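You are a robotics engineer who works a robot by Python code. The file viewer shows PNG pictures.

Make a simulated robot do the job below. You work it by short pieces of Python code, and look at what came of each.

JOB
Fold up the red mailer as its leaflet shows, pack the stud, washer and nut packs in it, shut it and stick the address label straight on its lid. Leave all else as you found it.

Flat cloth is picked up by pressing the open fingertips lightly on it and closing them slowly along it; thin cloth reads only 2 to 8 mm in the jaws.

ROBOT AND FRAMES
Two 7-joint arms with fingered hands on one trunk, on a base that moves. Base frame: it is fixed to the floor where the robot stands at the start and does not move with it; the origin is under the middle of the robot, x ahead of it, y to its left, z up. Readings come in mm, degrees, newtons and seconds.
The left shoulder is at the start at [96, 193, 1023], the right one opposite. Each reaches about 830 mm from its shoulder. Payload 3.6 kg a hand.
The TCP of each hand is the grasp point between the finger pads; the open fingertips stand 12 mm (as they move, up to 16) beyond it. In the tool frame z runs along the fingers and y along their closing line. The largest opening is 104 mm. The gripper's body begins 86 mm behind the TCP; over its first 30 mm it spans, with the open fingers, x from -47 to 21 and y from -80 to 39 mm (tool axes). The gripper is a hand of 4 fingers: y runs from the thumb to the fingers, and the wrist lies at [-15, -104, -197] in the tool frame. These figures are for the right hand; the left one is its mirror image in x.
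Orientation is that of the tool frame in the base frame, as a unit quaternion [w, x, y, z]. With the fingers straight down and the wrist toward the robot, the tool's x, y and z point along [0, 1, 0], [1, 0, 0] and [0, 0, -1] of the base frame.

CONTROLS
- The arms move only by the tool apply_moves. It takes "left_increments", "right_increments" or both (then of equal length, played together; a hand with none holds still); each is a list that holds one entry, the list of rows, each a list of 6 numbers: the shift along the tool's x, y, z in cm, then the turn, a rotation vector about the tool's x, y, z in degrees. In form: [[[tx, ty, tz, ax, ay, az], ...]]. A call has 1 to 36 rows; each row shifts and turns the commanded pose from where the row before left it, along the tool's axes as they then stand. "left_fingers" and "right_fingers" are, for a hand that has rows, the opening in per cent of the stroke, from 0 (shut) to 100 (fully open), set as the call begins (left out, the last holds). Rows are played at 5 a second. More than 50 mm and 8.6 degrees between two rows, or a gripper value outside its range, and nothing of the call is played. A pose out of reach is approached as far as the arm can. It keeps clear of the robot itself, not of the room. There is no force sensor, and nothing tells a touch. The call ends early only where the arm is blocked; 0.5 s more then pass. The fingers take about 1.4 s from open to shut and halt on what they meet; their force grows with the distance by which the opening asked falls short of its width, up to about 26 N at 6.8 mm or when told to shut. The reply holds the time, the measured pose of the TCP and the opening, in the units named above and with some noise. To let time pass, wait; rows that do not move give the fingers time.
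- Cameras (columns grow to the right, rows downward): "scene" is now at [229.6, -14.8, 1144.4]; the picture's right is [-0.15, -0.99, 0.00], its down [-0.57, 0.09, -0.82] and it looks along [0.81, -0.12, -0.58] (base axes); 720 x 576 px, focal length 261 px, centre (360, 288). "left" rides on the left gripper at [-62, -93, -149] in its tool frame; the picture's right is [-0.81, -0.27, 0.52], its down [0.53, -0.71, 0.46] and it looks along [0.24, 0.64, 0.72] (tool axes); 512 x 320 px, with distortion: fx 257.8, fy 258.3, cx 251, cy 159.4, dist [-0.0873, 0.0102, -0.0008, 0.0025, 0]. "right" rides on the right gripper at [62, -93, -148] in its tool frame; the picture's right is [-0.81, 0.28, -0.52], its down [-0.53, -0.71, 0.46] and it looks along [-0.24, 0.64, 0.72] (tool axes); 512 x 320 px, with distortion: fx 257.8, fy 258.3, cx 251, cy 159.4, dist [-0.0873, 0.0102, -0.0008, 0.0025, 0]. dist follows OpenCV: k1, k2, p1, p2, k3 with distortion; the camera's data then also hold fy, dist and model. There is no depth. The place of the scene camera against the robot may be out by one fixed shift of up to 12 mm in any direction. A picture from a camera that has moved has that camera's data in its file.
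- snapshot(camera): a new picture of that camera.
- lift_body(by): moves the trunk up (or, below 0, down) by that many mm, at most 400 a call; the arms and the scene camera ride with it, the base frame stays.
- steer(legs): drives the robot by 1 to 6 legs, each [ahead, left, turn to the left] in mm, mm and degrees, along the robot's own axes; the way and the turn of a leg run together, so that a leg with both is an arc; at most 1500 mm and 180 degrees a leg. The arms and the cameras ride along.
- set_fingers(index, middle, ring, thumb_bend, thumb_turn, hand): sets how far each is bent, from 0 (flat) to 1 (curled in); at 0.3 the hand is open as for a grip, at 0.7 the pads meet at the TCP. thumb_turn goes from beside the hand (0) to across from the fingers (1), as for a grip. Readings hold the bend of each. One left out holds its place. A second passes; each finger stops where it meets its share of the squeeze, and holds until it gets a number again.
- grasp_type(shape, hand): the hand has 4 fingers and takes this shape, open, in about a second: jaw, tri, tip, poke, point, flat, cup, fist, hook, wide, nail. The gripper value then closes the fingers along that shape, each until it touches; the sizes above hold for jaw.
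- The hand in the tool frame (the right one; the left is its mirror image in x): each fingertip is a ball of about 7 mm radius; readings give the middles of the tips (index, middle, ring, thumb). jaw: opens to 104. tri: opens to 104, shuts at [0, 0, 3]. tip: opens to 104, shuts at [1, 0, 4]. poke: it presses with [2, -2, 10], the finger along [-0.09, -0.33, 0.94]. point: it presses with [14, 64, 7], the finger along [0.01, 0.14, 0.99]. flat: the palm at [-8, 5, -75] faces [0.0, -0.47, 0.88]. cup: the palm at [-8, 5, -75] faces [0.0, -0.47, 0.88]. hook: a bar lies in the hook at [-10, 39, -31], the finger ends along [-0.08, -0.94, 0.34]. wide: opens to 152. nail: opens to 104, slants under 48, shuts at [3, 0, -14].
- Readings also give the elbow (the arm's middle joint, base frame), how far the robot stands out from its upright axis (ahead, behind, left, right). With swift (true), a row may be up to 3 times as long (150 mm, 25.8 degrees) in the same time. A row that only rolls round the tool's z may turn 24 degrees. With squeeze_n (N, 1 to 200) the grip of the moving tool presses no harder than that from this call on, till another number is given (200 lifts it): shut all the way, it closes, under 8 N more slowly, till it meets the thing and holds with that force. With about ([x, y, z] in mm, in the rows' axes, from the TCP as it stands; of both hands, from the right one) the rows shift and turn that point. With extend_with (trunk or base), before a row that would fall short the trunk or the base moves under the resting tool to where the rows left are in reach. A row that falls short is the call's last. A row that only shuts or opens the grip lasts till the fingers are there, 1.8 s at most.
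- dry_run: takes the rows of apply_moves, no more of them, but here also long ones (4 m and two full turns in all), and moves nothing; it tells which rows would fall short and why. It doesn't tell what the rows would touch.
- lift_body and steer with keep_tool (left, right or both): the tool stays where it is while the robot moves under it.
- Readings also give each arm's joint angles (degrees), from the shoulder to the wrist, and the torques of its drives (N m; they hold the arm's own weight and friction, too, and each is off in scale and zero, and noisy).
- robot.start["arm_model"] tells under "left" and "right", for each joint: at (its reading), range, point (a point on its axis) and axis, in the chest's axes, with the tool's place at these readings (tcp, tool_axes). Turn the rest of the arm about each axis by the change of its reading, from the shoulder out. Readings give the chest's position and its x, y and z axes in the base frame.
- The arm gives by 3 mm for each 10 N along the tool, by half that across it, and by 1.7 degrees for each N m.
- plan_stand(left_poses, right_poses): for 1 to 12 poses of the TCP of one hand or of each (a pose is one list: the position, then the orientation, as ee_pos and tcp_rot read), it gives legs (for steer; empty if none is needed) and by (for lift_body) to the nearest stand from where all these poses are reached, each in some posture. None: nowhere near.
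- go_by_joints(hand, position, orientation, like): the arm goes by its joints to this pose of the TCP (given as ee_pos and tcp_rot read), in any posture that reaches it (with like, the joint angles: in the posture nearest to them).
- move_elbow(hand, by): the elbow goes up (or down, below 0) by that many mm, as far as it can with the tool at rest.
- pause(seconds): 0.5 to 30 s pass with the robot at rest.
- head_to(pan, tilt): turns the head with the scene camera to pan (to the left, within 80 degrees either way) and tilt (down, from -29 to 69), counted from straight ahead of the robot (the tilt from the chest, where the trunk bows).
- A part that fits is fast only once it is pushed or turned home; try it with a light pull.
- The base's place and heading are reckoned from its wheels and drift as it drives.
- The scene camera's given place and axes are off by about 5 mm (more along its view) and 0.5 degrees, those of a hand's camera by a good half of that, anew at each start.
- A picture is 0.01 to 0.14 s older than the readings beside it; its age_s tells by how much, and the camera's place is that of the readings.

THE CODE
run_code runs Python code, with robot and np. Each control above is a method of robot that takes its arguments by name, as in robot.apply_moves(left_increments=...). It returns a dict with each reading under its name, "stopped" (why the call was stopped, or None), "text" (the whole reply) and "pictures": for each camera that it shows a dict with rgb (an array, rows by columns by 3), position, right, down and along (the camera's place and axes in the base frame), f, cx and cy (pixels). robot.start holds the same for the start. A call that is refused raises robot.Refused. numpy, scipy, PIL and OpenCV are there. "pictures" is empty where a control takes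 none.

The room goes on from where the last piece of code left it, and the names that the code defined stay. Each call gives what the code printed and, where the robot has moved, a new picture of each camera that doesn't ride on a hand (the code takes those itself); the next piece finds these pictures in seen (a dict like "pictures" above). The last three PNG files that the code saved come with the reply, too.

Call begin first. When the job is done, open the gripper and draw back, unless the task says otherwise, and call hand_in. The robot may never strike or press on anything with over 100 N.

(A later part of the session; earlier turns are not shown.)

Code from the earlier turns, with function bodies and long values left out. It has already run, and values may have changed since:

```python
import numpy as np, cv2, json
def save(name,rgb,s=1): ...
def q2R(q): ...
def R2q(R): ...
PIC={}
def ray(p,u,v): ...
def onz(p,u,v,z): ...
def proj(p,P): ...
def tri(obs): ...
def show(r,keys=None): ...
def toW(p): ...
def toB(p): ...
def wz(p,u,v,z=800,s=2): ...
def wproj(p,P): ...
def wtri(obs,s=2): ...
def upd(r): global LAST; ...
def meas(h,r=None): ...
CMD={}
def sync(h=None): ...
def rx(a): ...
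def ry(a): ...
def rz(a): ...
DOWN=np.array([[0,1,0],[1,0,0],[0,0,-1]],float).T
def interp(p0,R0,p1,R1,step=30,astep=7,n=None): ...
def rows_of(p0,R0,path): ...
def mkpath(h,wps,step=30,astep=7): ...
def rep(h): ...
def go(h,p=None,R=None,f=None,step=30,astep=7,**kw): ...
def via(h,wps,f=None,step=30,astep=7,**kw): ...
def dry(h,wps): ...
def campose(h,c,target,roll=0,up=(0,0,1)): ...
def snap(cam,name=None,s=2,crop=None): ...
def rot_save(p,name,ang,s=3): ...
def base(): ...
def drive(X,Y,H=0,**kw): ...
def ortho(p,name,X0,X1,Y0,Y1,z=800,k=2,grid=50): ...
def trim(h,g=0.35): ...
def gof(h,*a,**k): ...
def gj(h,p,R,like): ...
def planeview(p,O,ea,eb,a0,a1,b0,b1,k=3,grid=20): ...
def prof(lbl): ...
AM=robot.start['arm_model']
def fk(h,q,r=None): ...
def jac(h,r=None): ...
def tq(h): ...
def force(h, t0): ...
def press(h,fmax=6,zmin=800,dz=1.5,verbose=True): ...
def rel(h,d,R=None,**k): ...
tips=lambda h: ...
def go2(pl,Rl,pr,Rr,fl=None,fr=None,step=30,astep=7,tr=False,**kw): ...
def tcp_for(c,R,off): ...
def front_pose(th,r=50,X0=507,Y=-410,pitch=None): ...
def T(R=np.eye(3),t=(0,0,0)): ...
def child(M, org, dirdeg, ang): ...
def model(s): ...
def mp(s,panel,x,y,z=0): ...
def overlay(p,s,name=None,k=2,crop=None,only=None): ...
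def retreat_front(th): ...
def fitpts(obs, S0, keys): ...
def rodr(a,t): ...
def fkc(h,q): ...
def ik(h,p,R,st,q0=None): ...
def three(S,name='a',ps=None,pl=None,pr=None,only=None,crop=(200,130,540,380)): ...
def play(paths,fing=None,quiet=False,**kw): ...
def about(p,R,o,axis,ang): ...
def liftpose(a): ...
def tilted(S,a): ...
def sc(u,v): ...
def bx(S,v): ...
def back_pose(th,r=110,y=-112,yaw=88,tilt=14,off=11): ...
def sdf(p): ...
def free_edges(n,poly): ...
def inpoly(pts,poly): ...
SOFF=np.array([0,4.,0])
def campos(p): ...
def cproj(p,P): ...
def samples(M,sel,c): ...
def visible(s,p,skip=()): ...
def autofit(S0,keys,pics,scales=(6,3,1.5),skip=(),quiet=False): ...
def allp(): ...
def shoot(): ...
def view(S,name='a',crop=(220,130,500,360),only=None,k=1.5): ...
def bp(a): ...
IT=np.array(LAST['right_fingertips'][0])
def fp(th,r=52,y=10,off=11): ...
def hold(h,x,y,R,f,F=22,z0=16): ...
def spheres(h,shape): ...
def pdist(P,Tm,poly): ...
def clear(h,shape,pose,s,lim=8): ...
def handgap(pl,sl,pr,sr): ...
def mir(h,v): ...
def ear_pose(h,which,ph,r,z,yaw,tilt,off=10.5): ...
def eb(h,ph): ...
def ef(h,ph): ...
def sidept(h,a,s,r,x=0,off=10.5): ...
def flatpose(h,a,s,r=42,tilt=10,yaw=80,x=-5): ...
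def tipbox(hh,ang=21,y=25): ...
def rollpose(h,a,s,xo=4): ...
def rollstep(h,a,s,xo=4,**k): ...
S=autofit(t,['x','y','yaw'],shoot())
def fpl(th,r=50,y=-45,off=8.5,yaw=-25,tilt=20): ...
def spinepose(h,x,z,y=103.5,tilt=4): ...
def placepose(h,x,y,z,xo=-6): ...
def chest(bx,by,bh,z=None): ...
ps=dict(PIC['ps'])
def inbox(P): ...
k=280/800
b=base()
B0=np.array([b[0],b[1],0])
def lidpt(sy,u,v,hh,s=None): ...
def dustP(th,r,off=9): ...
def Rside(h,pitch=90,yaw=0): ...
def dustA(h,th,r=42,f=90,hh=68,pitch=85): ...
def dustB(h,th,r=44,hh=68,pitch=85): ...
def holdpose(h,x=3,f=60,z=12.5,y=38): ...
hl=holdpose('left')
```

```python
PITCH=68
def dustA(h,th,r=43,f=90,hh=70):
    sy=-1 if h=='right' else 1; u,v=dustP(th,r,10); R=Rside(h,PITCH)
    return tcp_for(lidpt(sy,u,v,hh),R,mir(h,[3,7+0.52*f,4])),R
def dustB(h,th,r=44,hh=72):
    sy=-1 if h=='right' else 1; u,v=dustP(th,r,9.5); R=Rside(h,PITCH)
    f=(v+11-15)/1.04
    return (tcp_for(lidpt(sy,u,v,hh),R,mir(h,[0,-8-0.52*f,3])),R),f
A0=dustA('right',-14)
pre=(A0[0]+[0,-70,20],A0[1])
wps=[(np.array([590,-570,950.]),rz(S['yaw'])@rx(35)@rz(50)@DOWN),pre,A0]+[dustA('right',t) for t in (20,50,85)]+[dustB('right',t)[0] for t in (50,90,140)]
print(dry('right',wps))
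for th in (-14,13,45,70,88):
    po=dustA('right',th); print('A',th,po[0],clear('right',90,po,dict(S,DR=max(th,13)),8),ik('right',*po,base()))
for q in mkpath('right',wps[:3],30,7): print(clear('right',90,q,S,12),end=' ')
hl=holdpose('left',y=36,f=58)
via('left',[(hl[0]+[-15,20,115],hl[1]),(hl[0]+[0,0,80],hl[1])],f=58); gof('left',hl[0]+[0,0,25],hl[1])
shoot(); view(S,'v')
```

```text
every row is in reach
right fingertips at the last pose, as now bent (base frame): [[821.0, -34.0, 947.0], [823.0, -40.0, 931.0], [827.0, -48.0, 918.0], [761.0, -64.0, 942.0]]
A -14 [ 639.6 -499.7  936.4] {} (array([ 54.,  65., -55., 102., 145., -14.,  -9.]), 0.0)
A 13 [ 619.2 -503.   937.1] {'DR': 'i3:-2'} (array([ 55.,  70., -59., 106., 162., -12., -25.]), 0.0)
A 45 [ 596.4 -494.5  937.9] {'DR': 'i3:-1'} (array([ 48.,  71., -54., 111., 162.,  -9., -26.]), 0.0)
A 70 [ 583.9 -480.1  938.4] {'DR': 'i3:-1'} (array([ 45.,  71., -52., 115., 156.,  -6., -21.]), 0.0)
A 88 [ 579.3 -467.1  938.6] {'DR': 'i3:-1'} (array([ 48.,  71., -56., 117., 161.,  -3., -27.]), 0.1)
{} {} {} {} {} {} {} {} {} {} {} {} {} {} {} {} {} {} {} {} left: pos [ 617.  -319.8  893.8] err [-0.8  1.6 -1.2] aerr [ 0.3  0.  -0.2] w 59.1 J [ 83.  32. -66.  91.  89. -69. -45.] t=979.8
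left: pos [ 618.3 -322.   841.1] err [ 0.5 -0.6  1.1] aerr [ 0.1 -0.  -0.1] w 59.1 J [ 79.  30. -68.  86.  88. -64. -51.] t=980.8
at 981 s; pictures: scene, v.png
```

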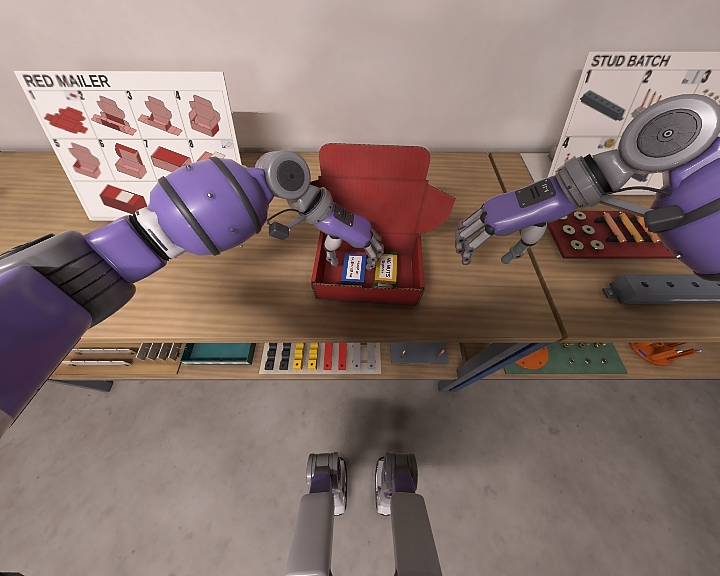

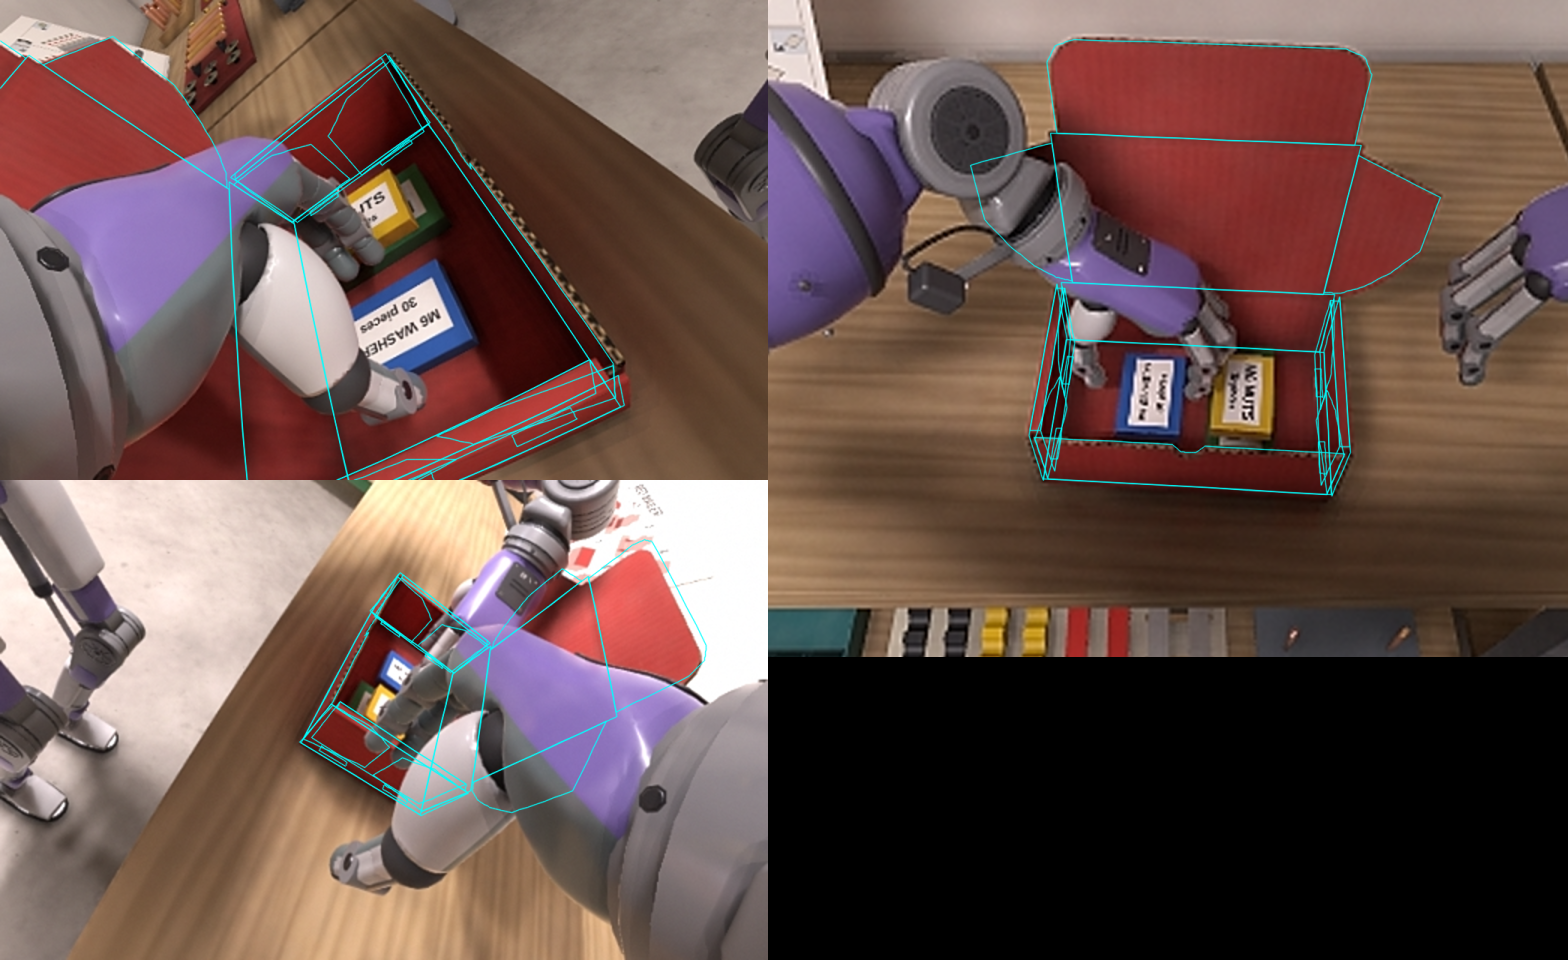

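```python
rel('left',[0,0,65],quiet=True)
go('left',np.array([560,-120,930.]),rz(-88)@DOWN)
upd(robot.grasp_type(shape='wide',hand='left')); print(LAST['left_fingertips'],LAST['left_grip_width'],IT)
def endgrip(h,y=88,z=46,pitch=68):
    sy=-1 if h=='right' else 1; R=Rside(h,pitch)
    return tcp_for(bx(S,[0,sy*y,z]),R,np.array([0,0,-13.])),R
for pitch in (68,58):
    eg=endgrip('left',pitch=pitch); print(eg[0],clear('left','wide',eg,S,15),ik('left',*eg,base()))
    C,Rr,N=spheres('left','wide'); Pw=C@eg[1].T+eg[0]
    print([(n,inbox(p).round().tolist()) for n,p in zip(N,Pw) if n in('i3','r3','t3')][3::4])
```

```text
left: pos [ 558.2 -117.5  925.8] err [-1.8  2.5 -4.2] aerr [-0.3 -0.2 -0.2] w 59.2 J [ 75.  68. -58. 107. 107. -68. -58.] t=983.7
[[-5.8, 82.5, -13.5], [11.3, 80.1, -11.3], [28.2, 80.0, -13.8], [0.6, -82.3, -12.7]] 148.9 [ 10.3  93.1 -21.6]
[ 618.  -281.3  843.6] {'F': 't2:-8', 'FL': 't2:-9', 'B': 'i2:-5', 'BL': 'i2:-2', 'lid': 'i2:2', 'DL': 'i2:-2', 'L': 't2:-8', 'L1': 'i2:0', 'L2': 't2:-3'} (array([ 48.,  47., -55.,  93., 134., -15., -15.]), 0.1)
[('i3', [82.0, 86.0, 53.0]), ('r3', [85.0, 103.0, 22.0]), ('t3', [-82.0, 88.0, 46.0])]
[ 618.  -280.3  841.6] {'F': 't2:-8', 'FL': 't2:-8', 'B': 'i2:-6', 'BL': 'i2:-1', 'lid': 'i2:-0', 'DL': 'i2:-7', 'L': 't2:-9', 'L1': 't2:-2', 'L2': 't2:-4'} (array([ 55.,  51., -63.,  99.,  86., -11.,  33.]), 0.0)
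[('i3', [82.0, 85.0, 52.0]), ('r3', [85.0, 107.0, 25.0]), ('t3', [-82.0, 88.0, 46.0])]
at 985 s; pictures: scene
```

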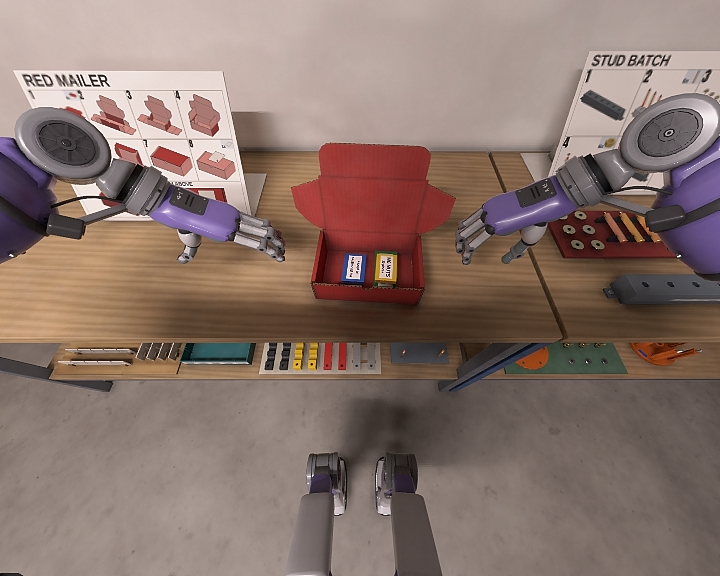

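```python
upd(robot.grasp_type(shape='jaw',hand='left'))
go('left',CMD['left'][0],f=51,quiet=True); go('left',CMD['left'][0],f=51,quiet=True)
hl=holdpose('left',x=4,y=39,f=51); print(clear('left',51,hl,S,12))
via('left',[(hl[0]+[-15,20,115],hl[1]),(hl[0]+[0,0,80],hl[1])]); gof('left',hl[0]+[0,0,22],hl[1])
gof('left',hl[0]+[0,0,4],hl[1],step=8)
print([inbox(t).round().tolist() for t in tips('left')])
press('left',24,798,2)
shoot(); view(S,'v')
```

```text
{'floor': 'm3:1', 'FL': 't2:7', 'BL': 't2:6', 'DL': 'wrist:12', 'L1': 't1:7', 'L2': 't2:3', 'table': 'm3:4'}
left: pos [ 617.5 -316.9  890.7] err [-1.6  1.5 -4.3] aerr [0.2 0.2 0.1] w 52.3 J [ 83.  32. -66.  91.  90. -68. -46.] t=989.8
left: pos [ 618.7 -316.7  835. ] err [-0.3  1.7 -2. ] aerr [0.2 0.2 0.1] w 52.3 J [ 79.  31. -69.  85.  88. -64. -52.] t=990.7
left: pos [ 618.2 -321.2  822.7] err [-0.8 -2.8  3.7] aerr [-0.5 -0.2  0.1] w 52.5 J [ 77.  30. -68.  83.  88. -62. -53.] t=991.8
[[-2.0, 5.0, 13.0], [15.0, 6.0, 16.0], [31.0, 4.0, 17.0], [5.0, 72.0, 15.0]]
PROBLEM None [] ['left']
left: pos [ 619.8 -320.7  815.9] err [ 1.  -1.3 17.6] aerr [ 0.2 -0.3  0.2] w 53.2 J [ 77.  29. -69.  82.  87. -62. -54.] t=998.5
Traceback (most recent call last):
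  File "code151", line 8, in <module>
    press('left',24,798,2)
    ~~~~~^^^^^^^^^^^^^^^^^
  File "code20", line 7, in press
    p=p-[0,0,dz]; go(h,p,quiet=True); F=force(h,t0); out.append((round(p[2],1),round(meas(h)[0][2],1),round(F[2],1)))
                  ~~^^^^^^^^^^^^^^^^
  File "code5", line 60, in go
    return play({h:mkpath(h,[(p,R)],step,astep)},{h:f},**kw)
  File "code48", line 21, in play
    raise RuntimeError('move fell short')
RuntimeError: move fell short
at 998 s; pictures: scene
```

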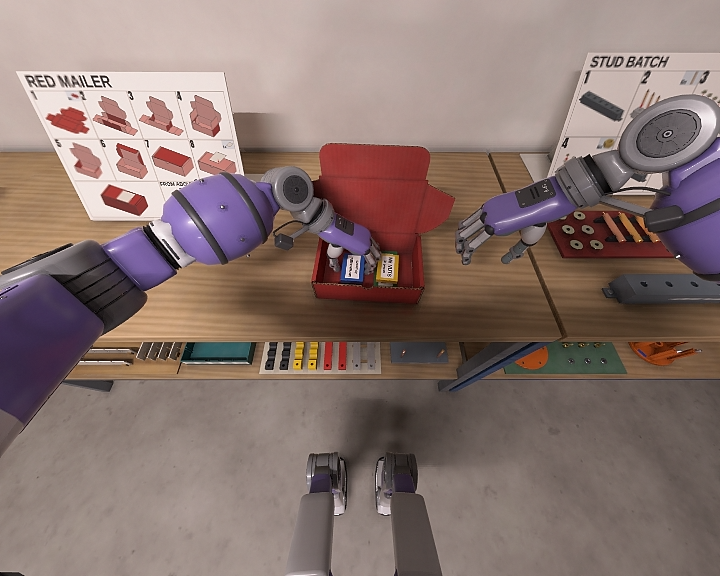

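```python
print(LAST['left_joint torques'], LAST['left_fingertips'])
shoot(); view(S,'v'); snap('scene','s',s=6,crop=(280,210,460,320))
```

```text
[1.89, 2.2, -3.23, -2.65, -2.14, 0.4, -0.38] [[-5.8, 32.7, 4.2], [11.2, 33.3, 3.8], [27.6, 34.4, 0.5], [-1.6, -35.2, 4.2]]
at 998 s; pictures: v.png, s.png
```

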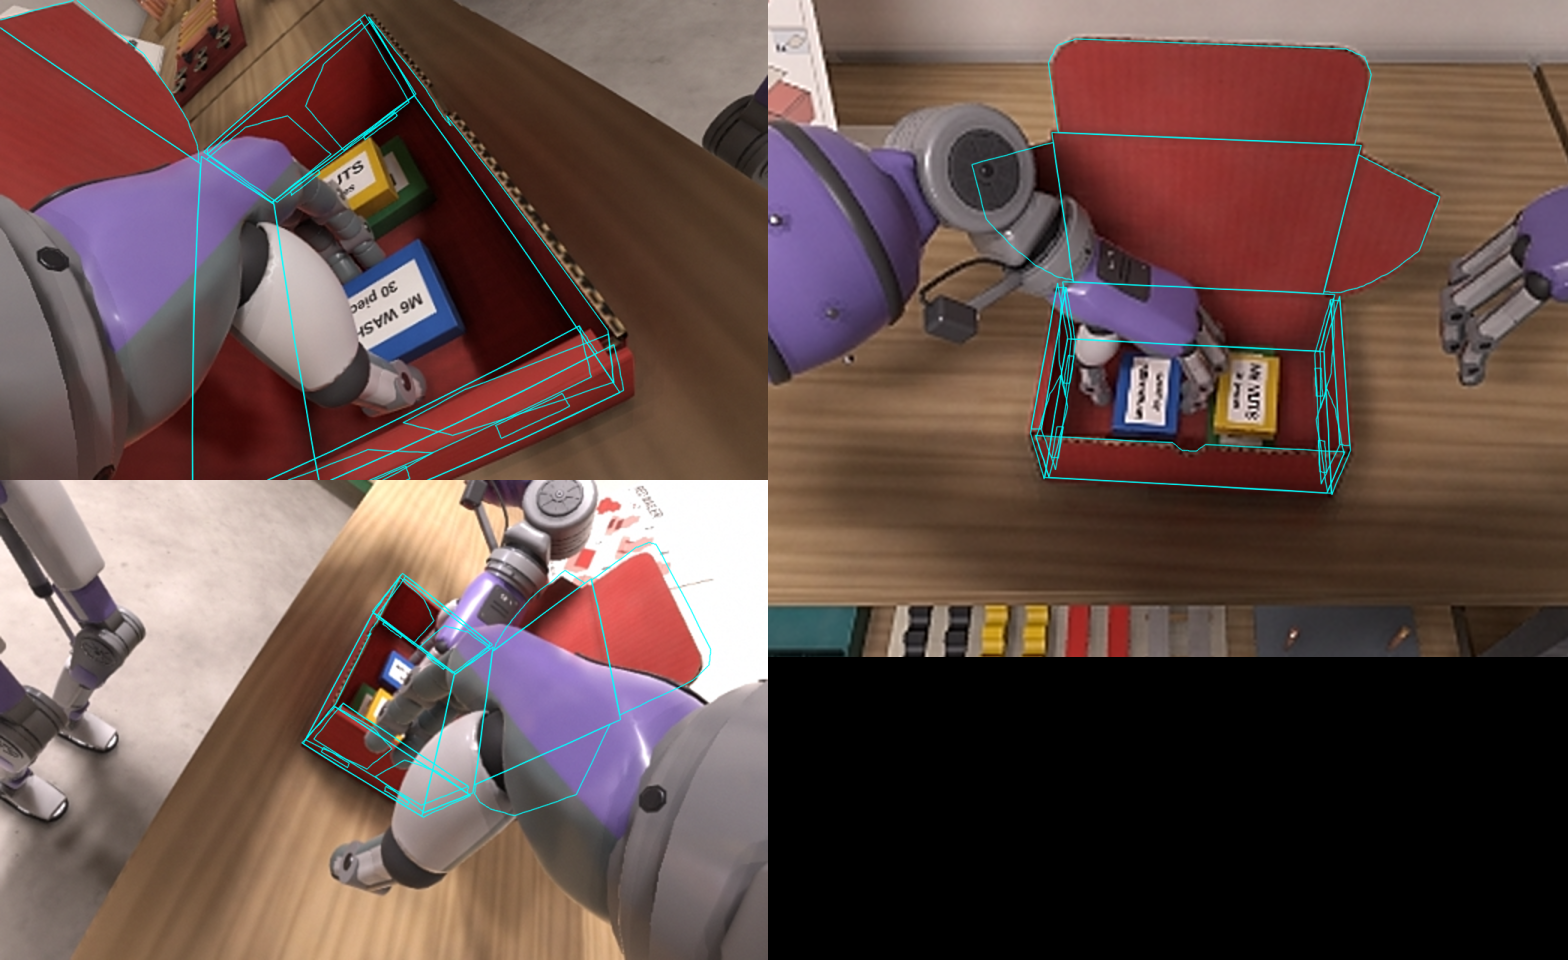

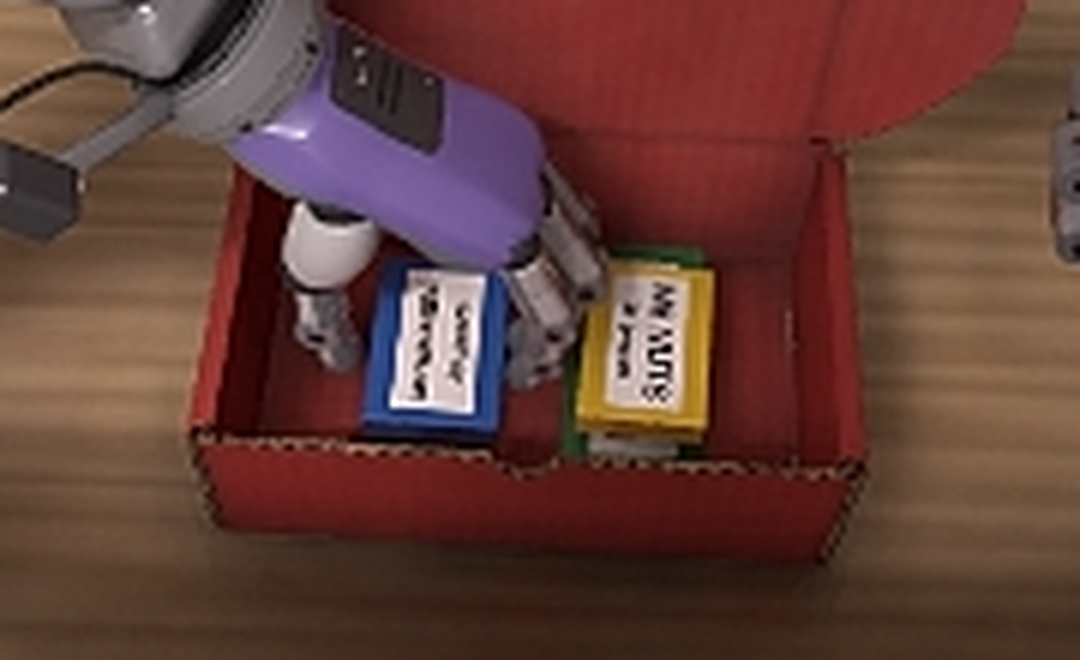

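```python
CMD['left']=(np.array([618.8,-319.4,798.3]),hl[1])
rel('left',[0,0,5])
go('right',CMD['right'][0],f=90,quiet=True)
A0=dustA('right',-10); pre=(A0[0]+[0,-70,20],A0[1])
via('right',[(np.array([590,-570,950.]),rz(S['yaw'])@rx(35)@rz(50)@DOWN),pre]); trim('right')
gof('right',*A0)
shoot(); view(S,'v',crop=(260,110,540,340))
```

```text
left: pos [ 619.2 -319.5  814.9] err [ 0.4 -0.1 11.6] aerr [-0.2 -0.2  0.3] w 53.0 J [ 77.  29. -68.  82.  87. -62. -54.] t=999.2
right: pos [ 635.6 -570.8  955.7] err [-1.1  0.  -0.8] aerr [ 0.2  0.2 -0.2] w 95.2 J [ 33.  64. -23.  98. 131. -31.   1.] t=1004.8
right: pos [ 635.8 -499.2  936.5] err [-0.9  1.6  0. ] aerr [ 0.2  0.1 -0.3] w 95.2 J [ 41.  61. -37. 104. 120. -19.  11.] t=1005.9
at 1006 s; pictures: scene, v.png
```

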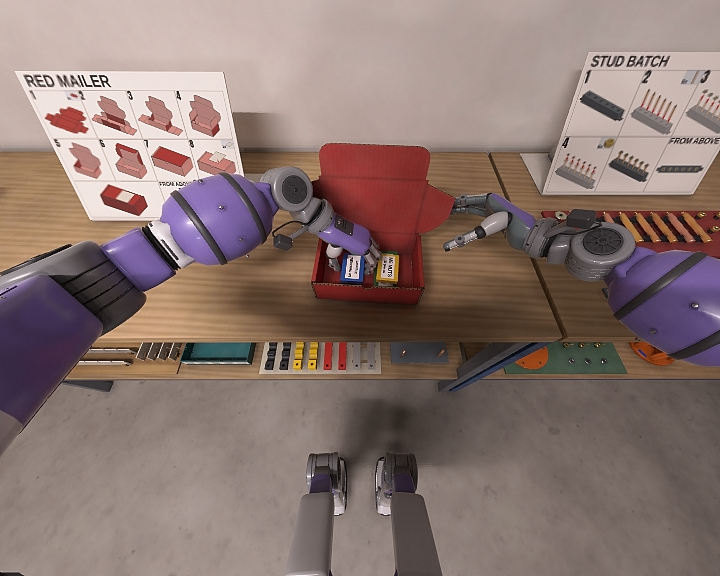

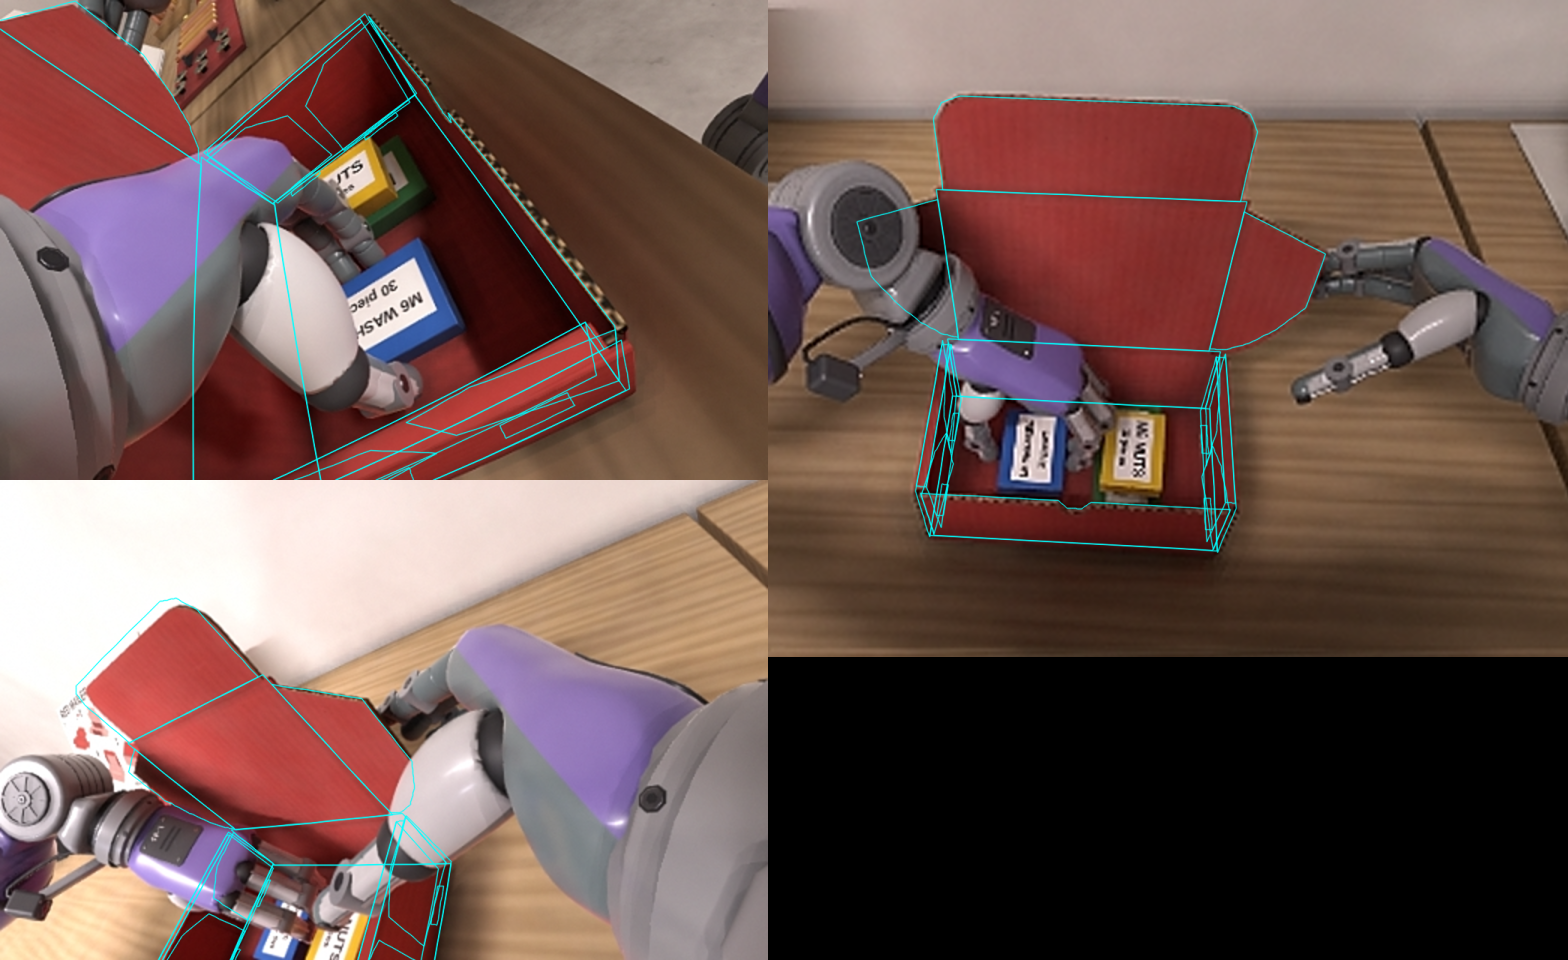

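```python
via('right',[dustA('right',t) for t in (0,10,20,30,40,48)],step=6,astep=3)
shoot(); S1=autofit(dict(S,DR=45),['lid','DR'],allp()); view(S1,'v',crop=(260,110,540,340))
```

```text
right: pos [ 595.4 -495.3  937.6] err [ 0.8 -2.2 -0.4] aerr [ 0.2  0.  -0.1] w 94.3 J [ 32.  66. -33. 112. 122. -14.   9.] t=1008.7
{'lid': 8.2, 'DR': 33.3} inliers 313 / 838
at 1009 s; pictures: scene, v.png
```

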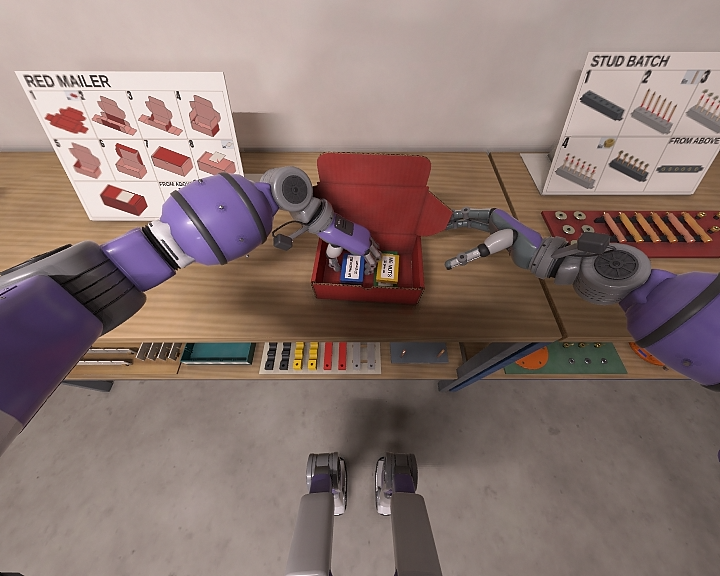

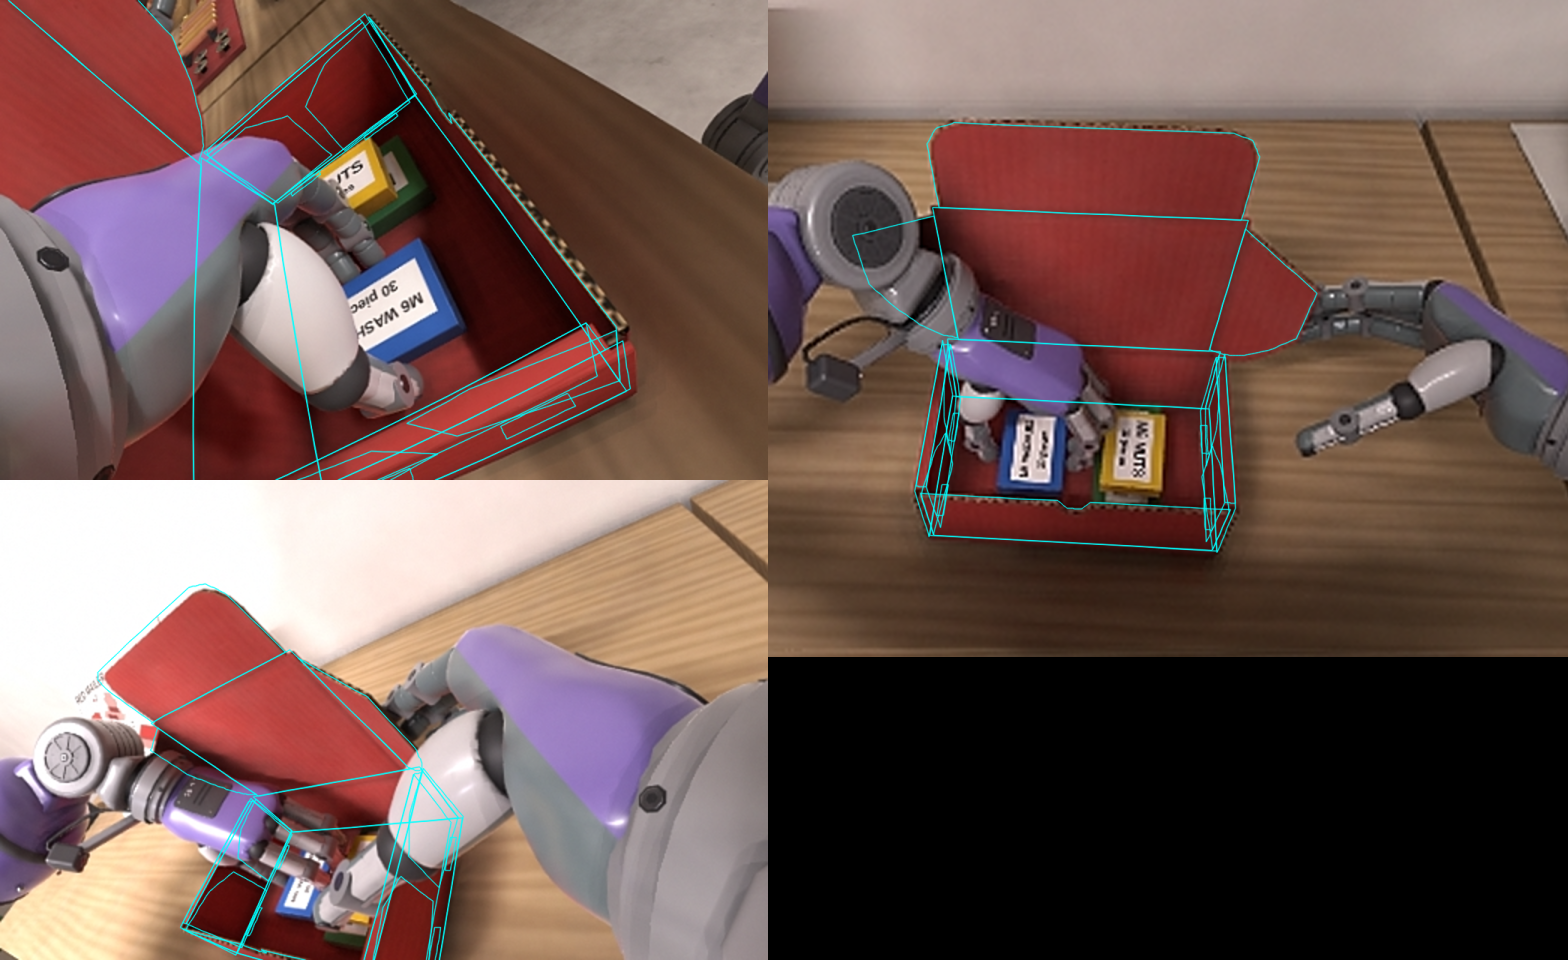

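```python
S.update(lid=8)
via('right',[dustA('right',t) for t in (42,50,60,70,80,90,97)],step=6,astep=3)
shoot(); S1=autofit(dict(S,DR=92),['lid','DR'],allp()); view(S1,'v',crop=(260,110,540,340))
```

```text
right: pos [ 569.9 -463.7  934.1] err [-0.2 -4.1  1.1] aerr [ 0.1 -0.1 -0.4] w 96.0 J [ 39.  69. -48. 119. 115.  -2.  17.] t=1011.7
{'lid': 10.7, 'DR': 92.0} inliers 313 / 855
at 1012 s; pictures: scene, v.png
```

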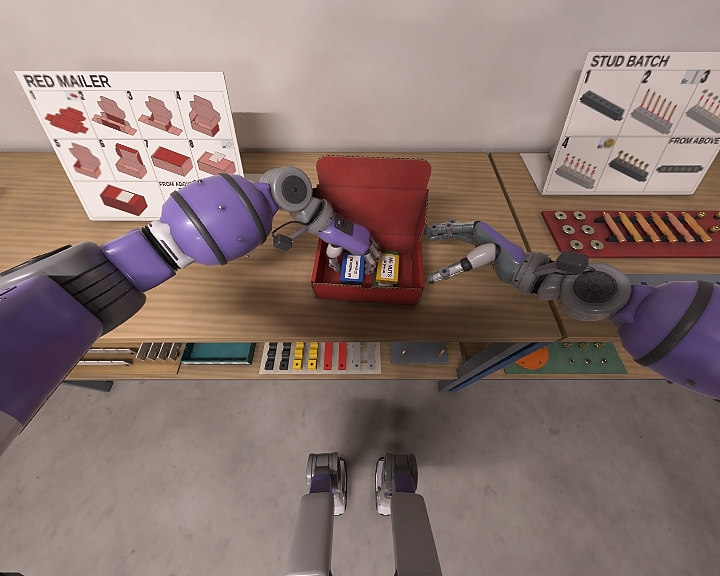

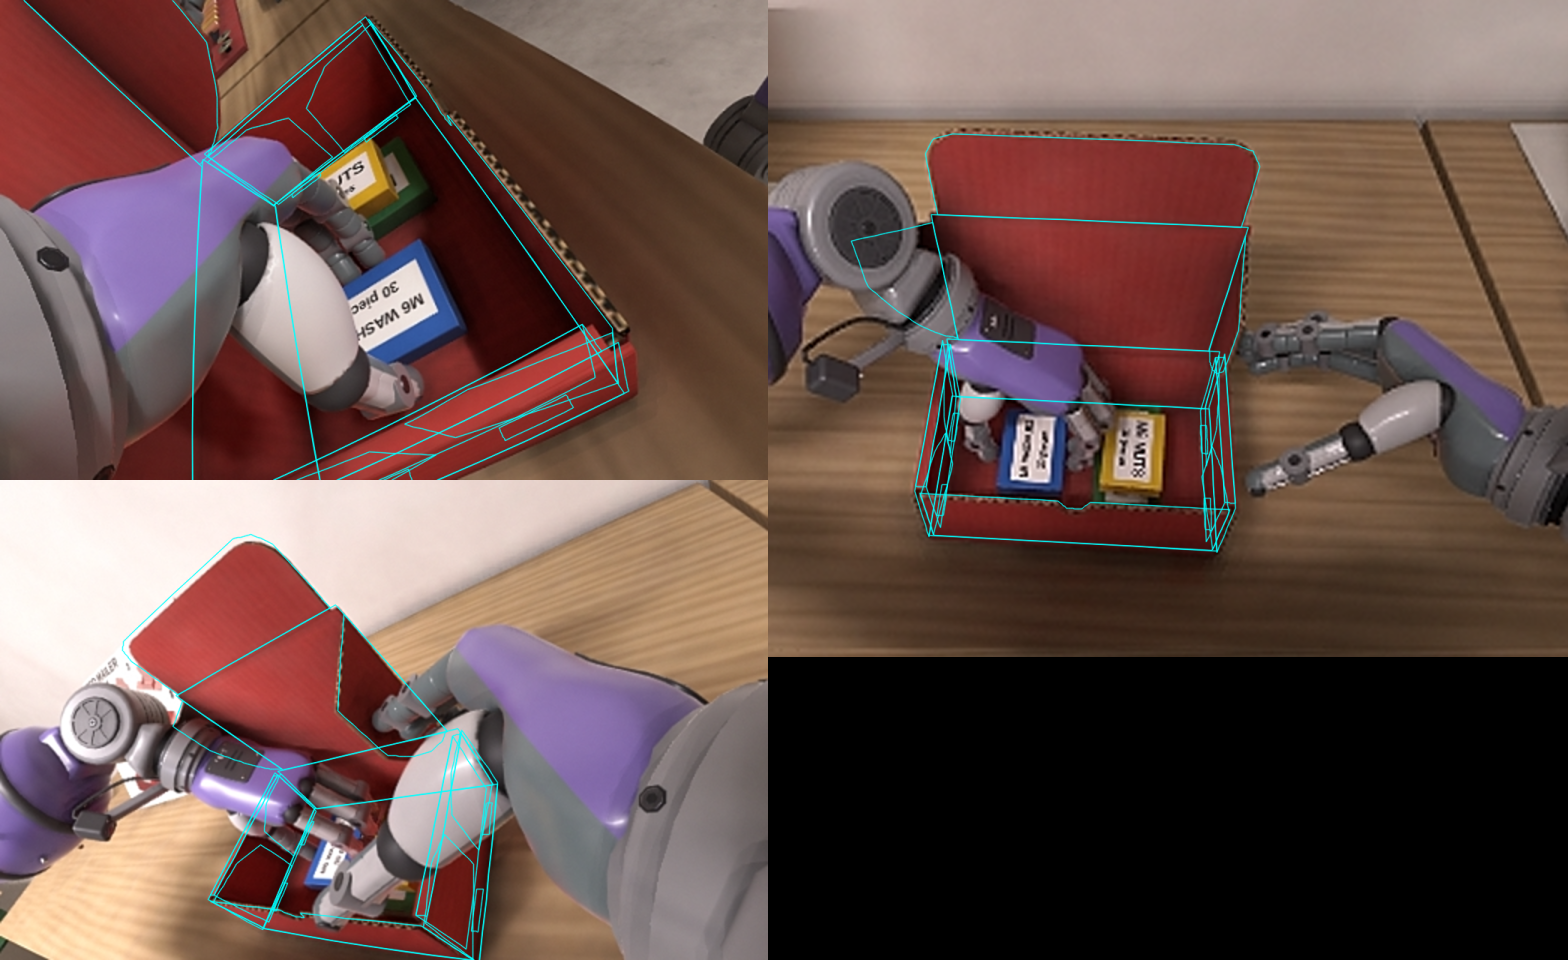

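```python
S.update(lid=10)
via('right',[dustA('right',t) for t in (80,65,50)],step=10,astep=3,quiet=True)
rel('right',rz(S['yaw'])@np.array([0,-30,0.]))
shoot(); S1=autofit(dict(S,DR=62),['lid','DR'],allp()); view(S1,'v',crop=(260,110,540,340))
```

```text
right: pos [ 581.5 -522.3  931.6] err [ 1.2 -1.1 -1.8] aerr [ 0.  -0.2 -0.1] w 96.0 J [ 20.  65. -20. 111. 129. -20.  -0.] t=1014.3
{'lid': 6.1, 'DR': 59.6} inliers 309 / 862
at 1014 s; pictures: scene, v.png
```

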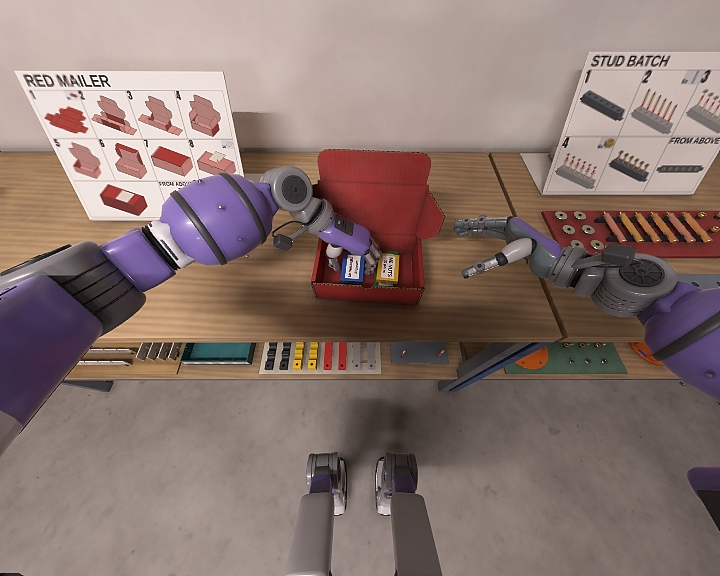

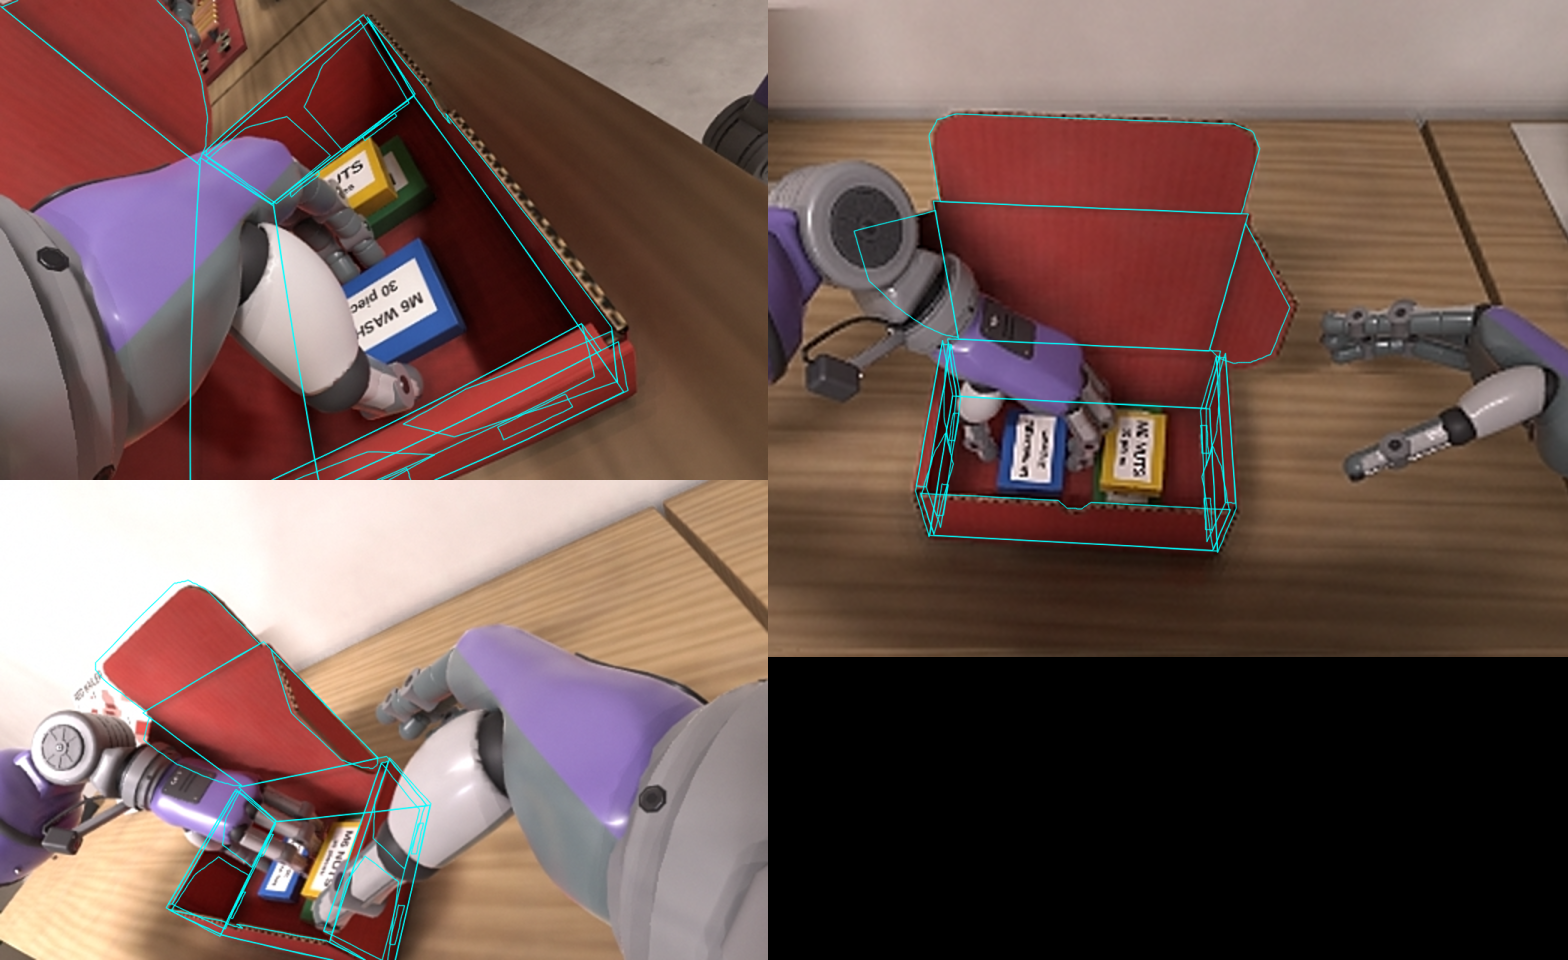

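```python
S.update(lid=6,DR=58)
def chan(h,u,v=37,f=33,hh=74):
    sy=-1 if h=='right' else 1; R=Rside(h,PITCH)
    return tcp_for(lidpt(sy,u,v,hh),R,mir(h,[0,-8-0.52*f,3])),R
for u,th in ((-50,58),(-30,62),(0,105),(26,137)): print(u,clear('right',33,chan('right',u),dict(S,DR=th),8),handgap(hl,51,chan('right',u),33))
go('right',*chan('right',-62),f=33); trim('right'); gof('right',*chan('right',-45))
print([inbox(t).round().tolist() for t in tips('right')], inbox(lidpt(-1,0,0,74)))
via('right',[chan('right',u) for u in (-30,-15,0,12)],step=5)
shoot(); S1=autofit(dict(S,DR=120),['lid','DR'],allp()); view(S1,'v',crop=(260,110,540,340))
```

```text
-50 {} ('m1', 't3', 142)
-30 {'DR': 't3:-1'} ('palm', 't3', 124)
0 {'lid': 'i3:1', 'DR': 't3:-1'} ('palm', 't3', 96)
26 {'lid': 'm3:1', 'DR': 't3:-2'} ('palm', 't3', 73)
right: pos [ 652.4 -521.9  940.2] err [-1.1 -0.4 -1.3] aerr [ 0.1 -0.1  0.1] w 41.3 J [ 41.  58. -32.  98. 121. -26.   8.] t=1015.4
right: pos [ 654.7 -504.2  942.2] err [-0.1  0.4  0.7] aerr [-0.  -0.2  0.1] w 34.8 J [ 45.  59. -37. 100. 119. -22.  12.] t=1016.2
[[78.0, -137.0, 143.0], [78.0, -145.0, 127.0], [80.0, -154.0, 114.0], [30.0, -141.0, 138.0]] [ 66.1 -96.  139.8]
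right: pos [ 658.5 -449.8  943. ] err [-0.8 -2.1  1.5] aerr [ 0.  -0.1  0.1] w 35.3 J [ 55.  57. -52. 104. 102. -13.  31.] t=1019.1
{'lid': 5.0, 'DR': 117.1} inliers 287 / 757
at 1019 s; pictures: scene, v.png
```

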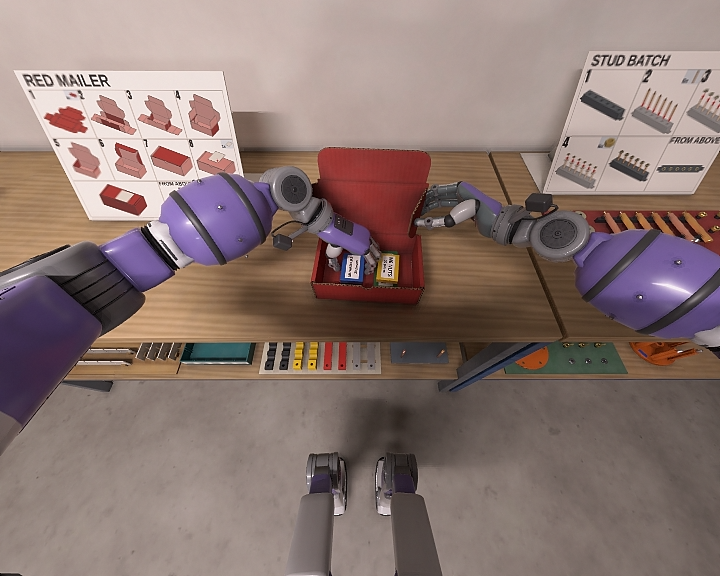

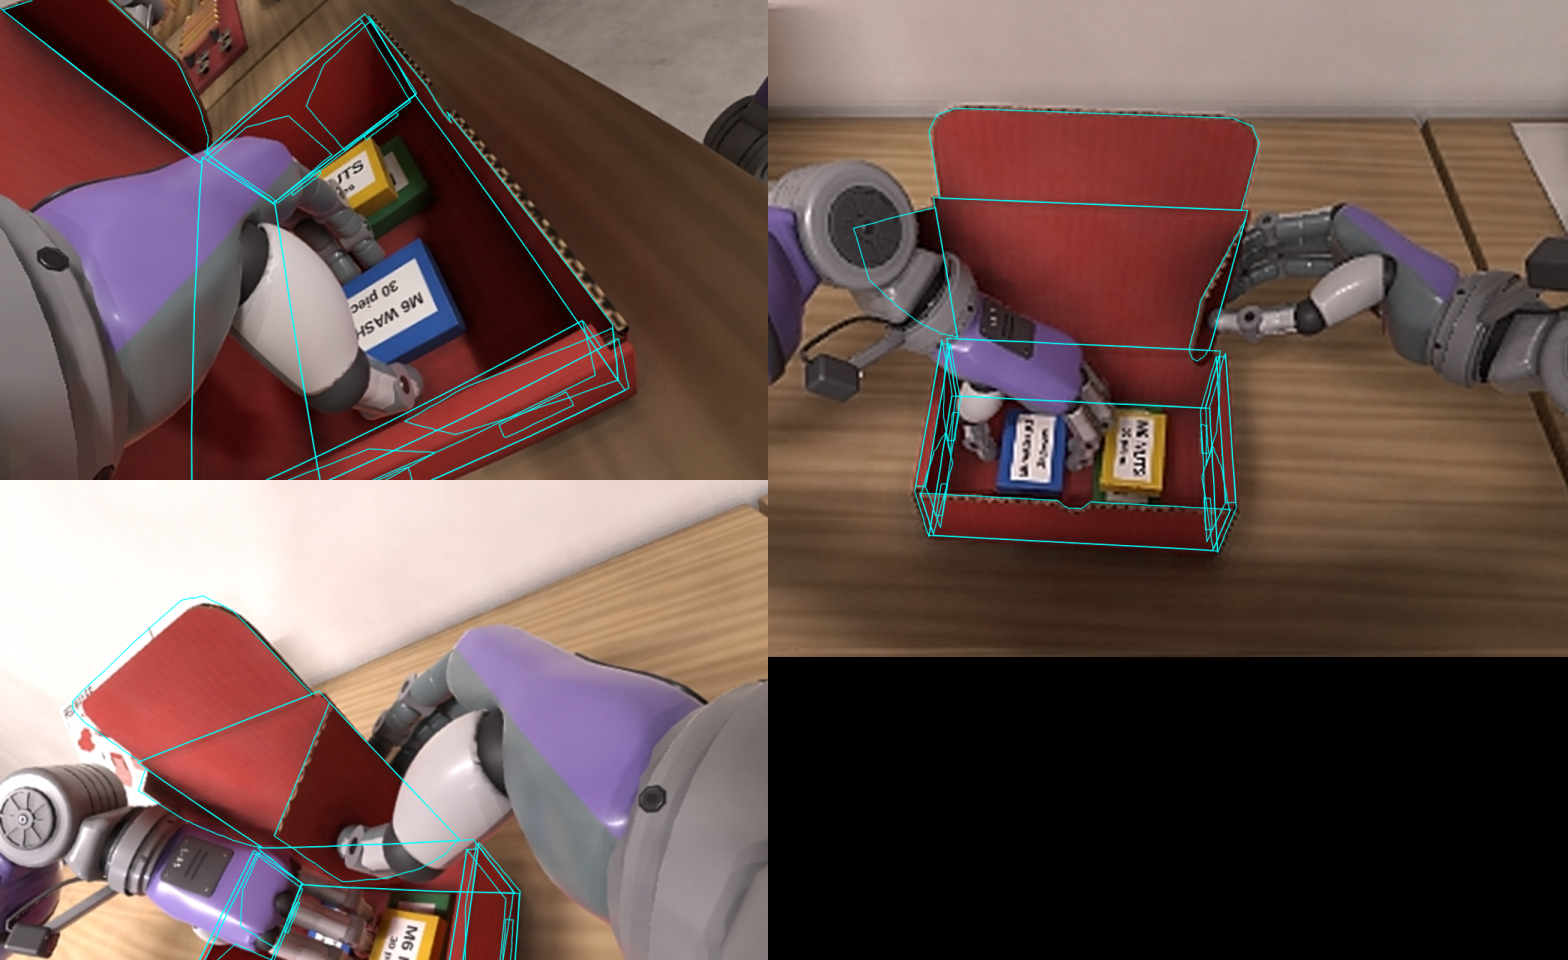

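```python
via('right',[chan('right',u) for u in (22,33)],step=5)
shoot(); S1=autofit(dict(S,DR=138),['lid','DR'],allp()); view(S1,'v0',crop=(260,110,540,340))
via('right',[chan('right',u) for u in (15,-5,-50)],step=8)
shoot(); S1=autofit(dict(S,DR=92),['lid','DR'],allp()); view(S1,'v',crop=(260,110,540,340))
```

```text
right: pos [ 662.1 -427.1  943.8] err [ 1.1 -0.2  2.3] aerr [0.1 0.  0. ] w 34.0 J [ 63.  57. -62. 104.  89.  -8.  47.] t=1020.7
{'lid': 2.8, 'DR': 138.7} inliers 283 / 763
right: pos [ 654.  -512.   943.7] err [-0.4 -2.5  2.2] aerr [-0.  -0.2 -0.1] w 33.8 J [ 43.  59. -35. 100. 120. -24.  11.] t=1023.6
{'lid': 4.1, 'DR': 93.2} inliers 304 / 761
at 1024 s; pictures: scene, v0.png, v.png
```

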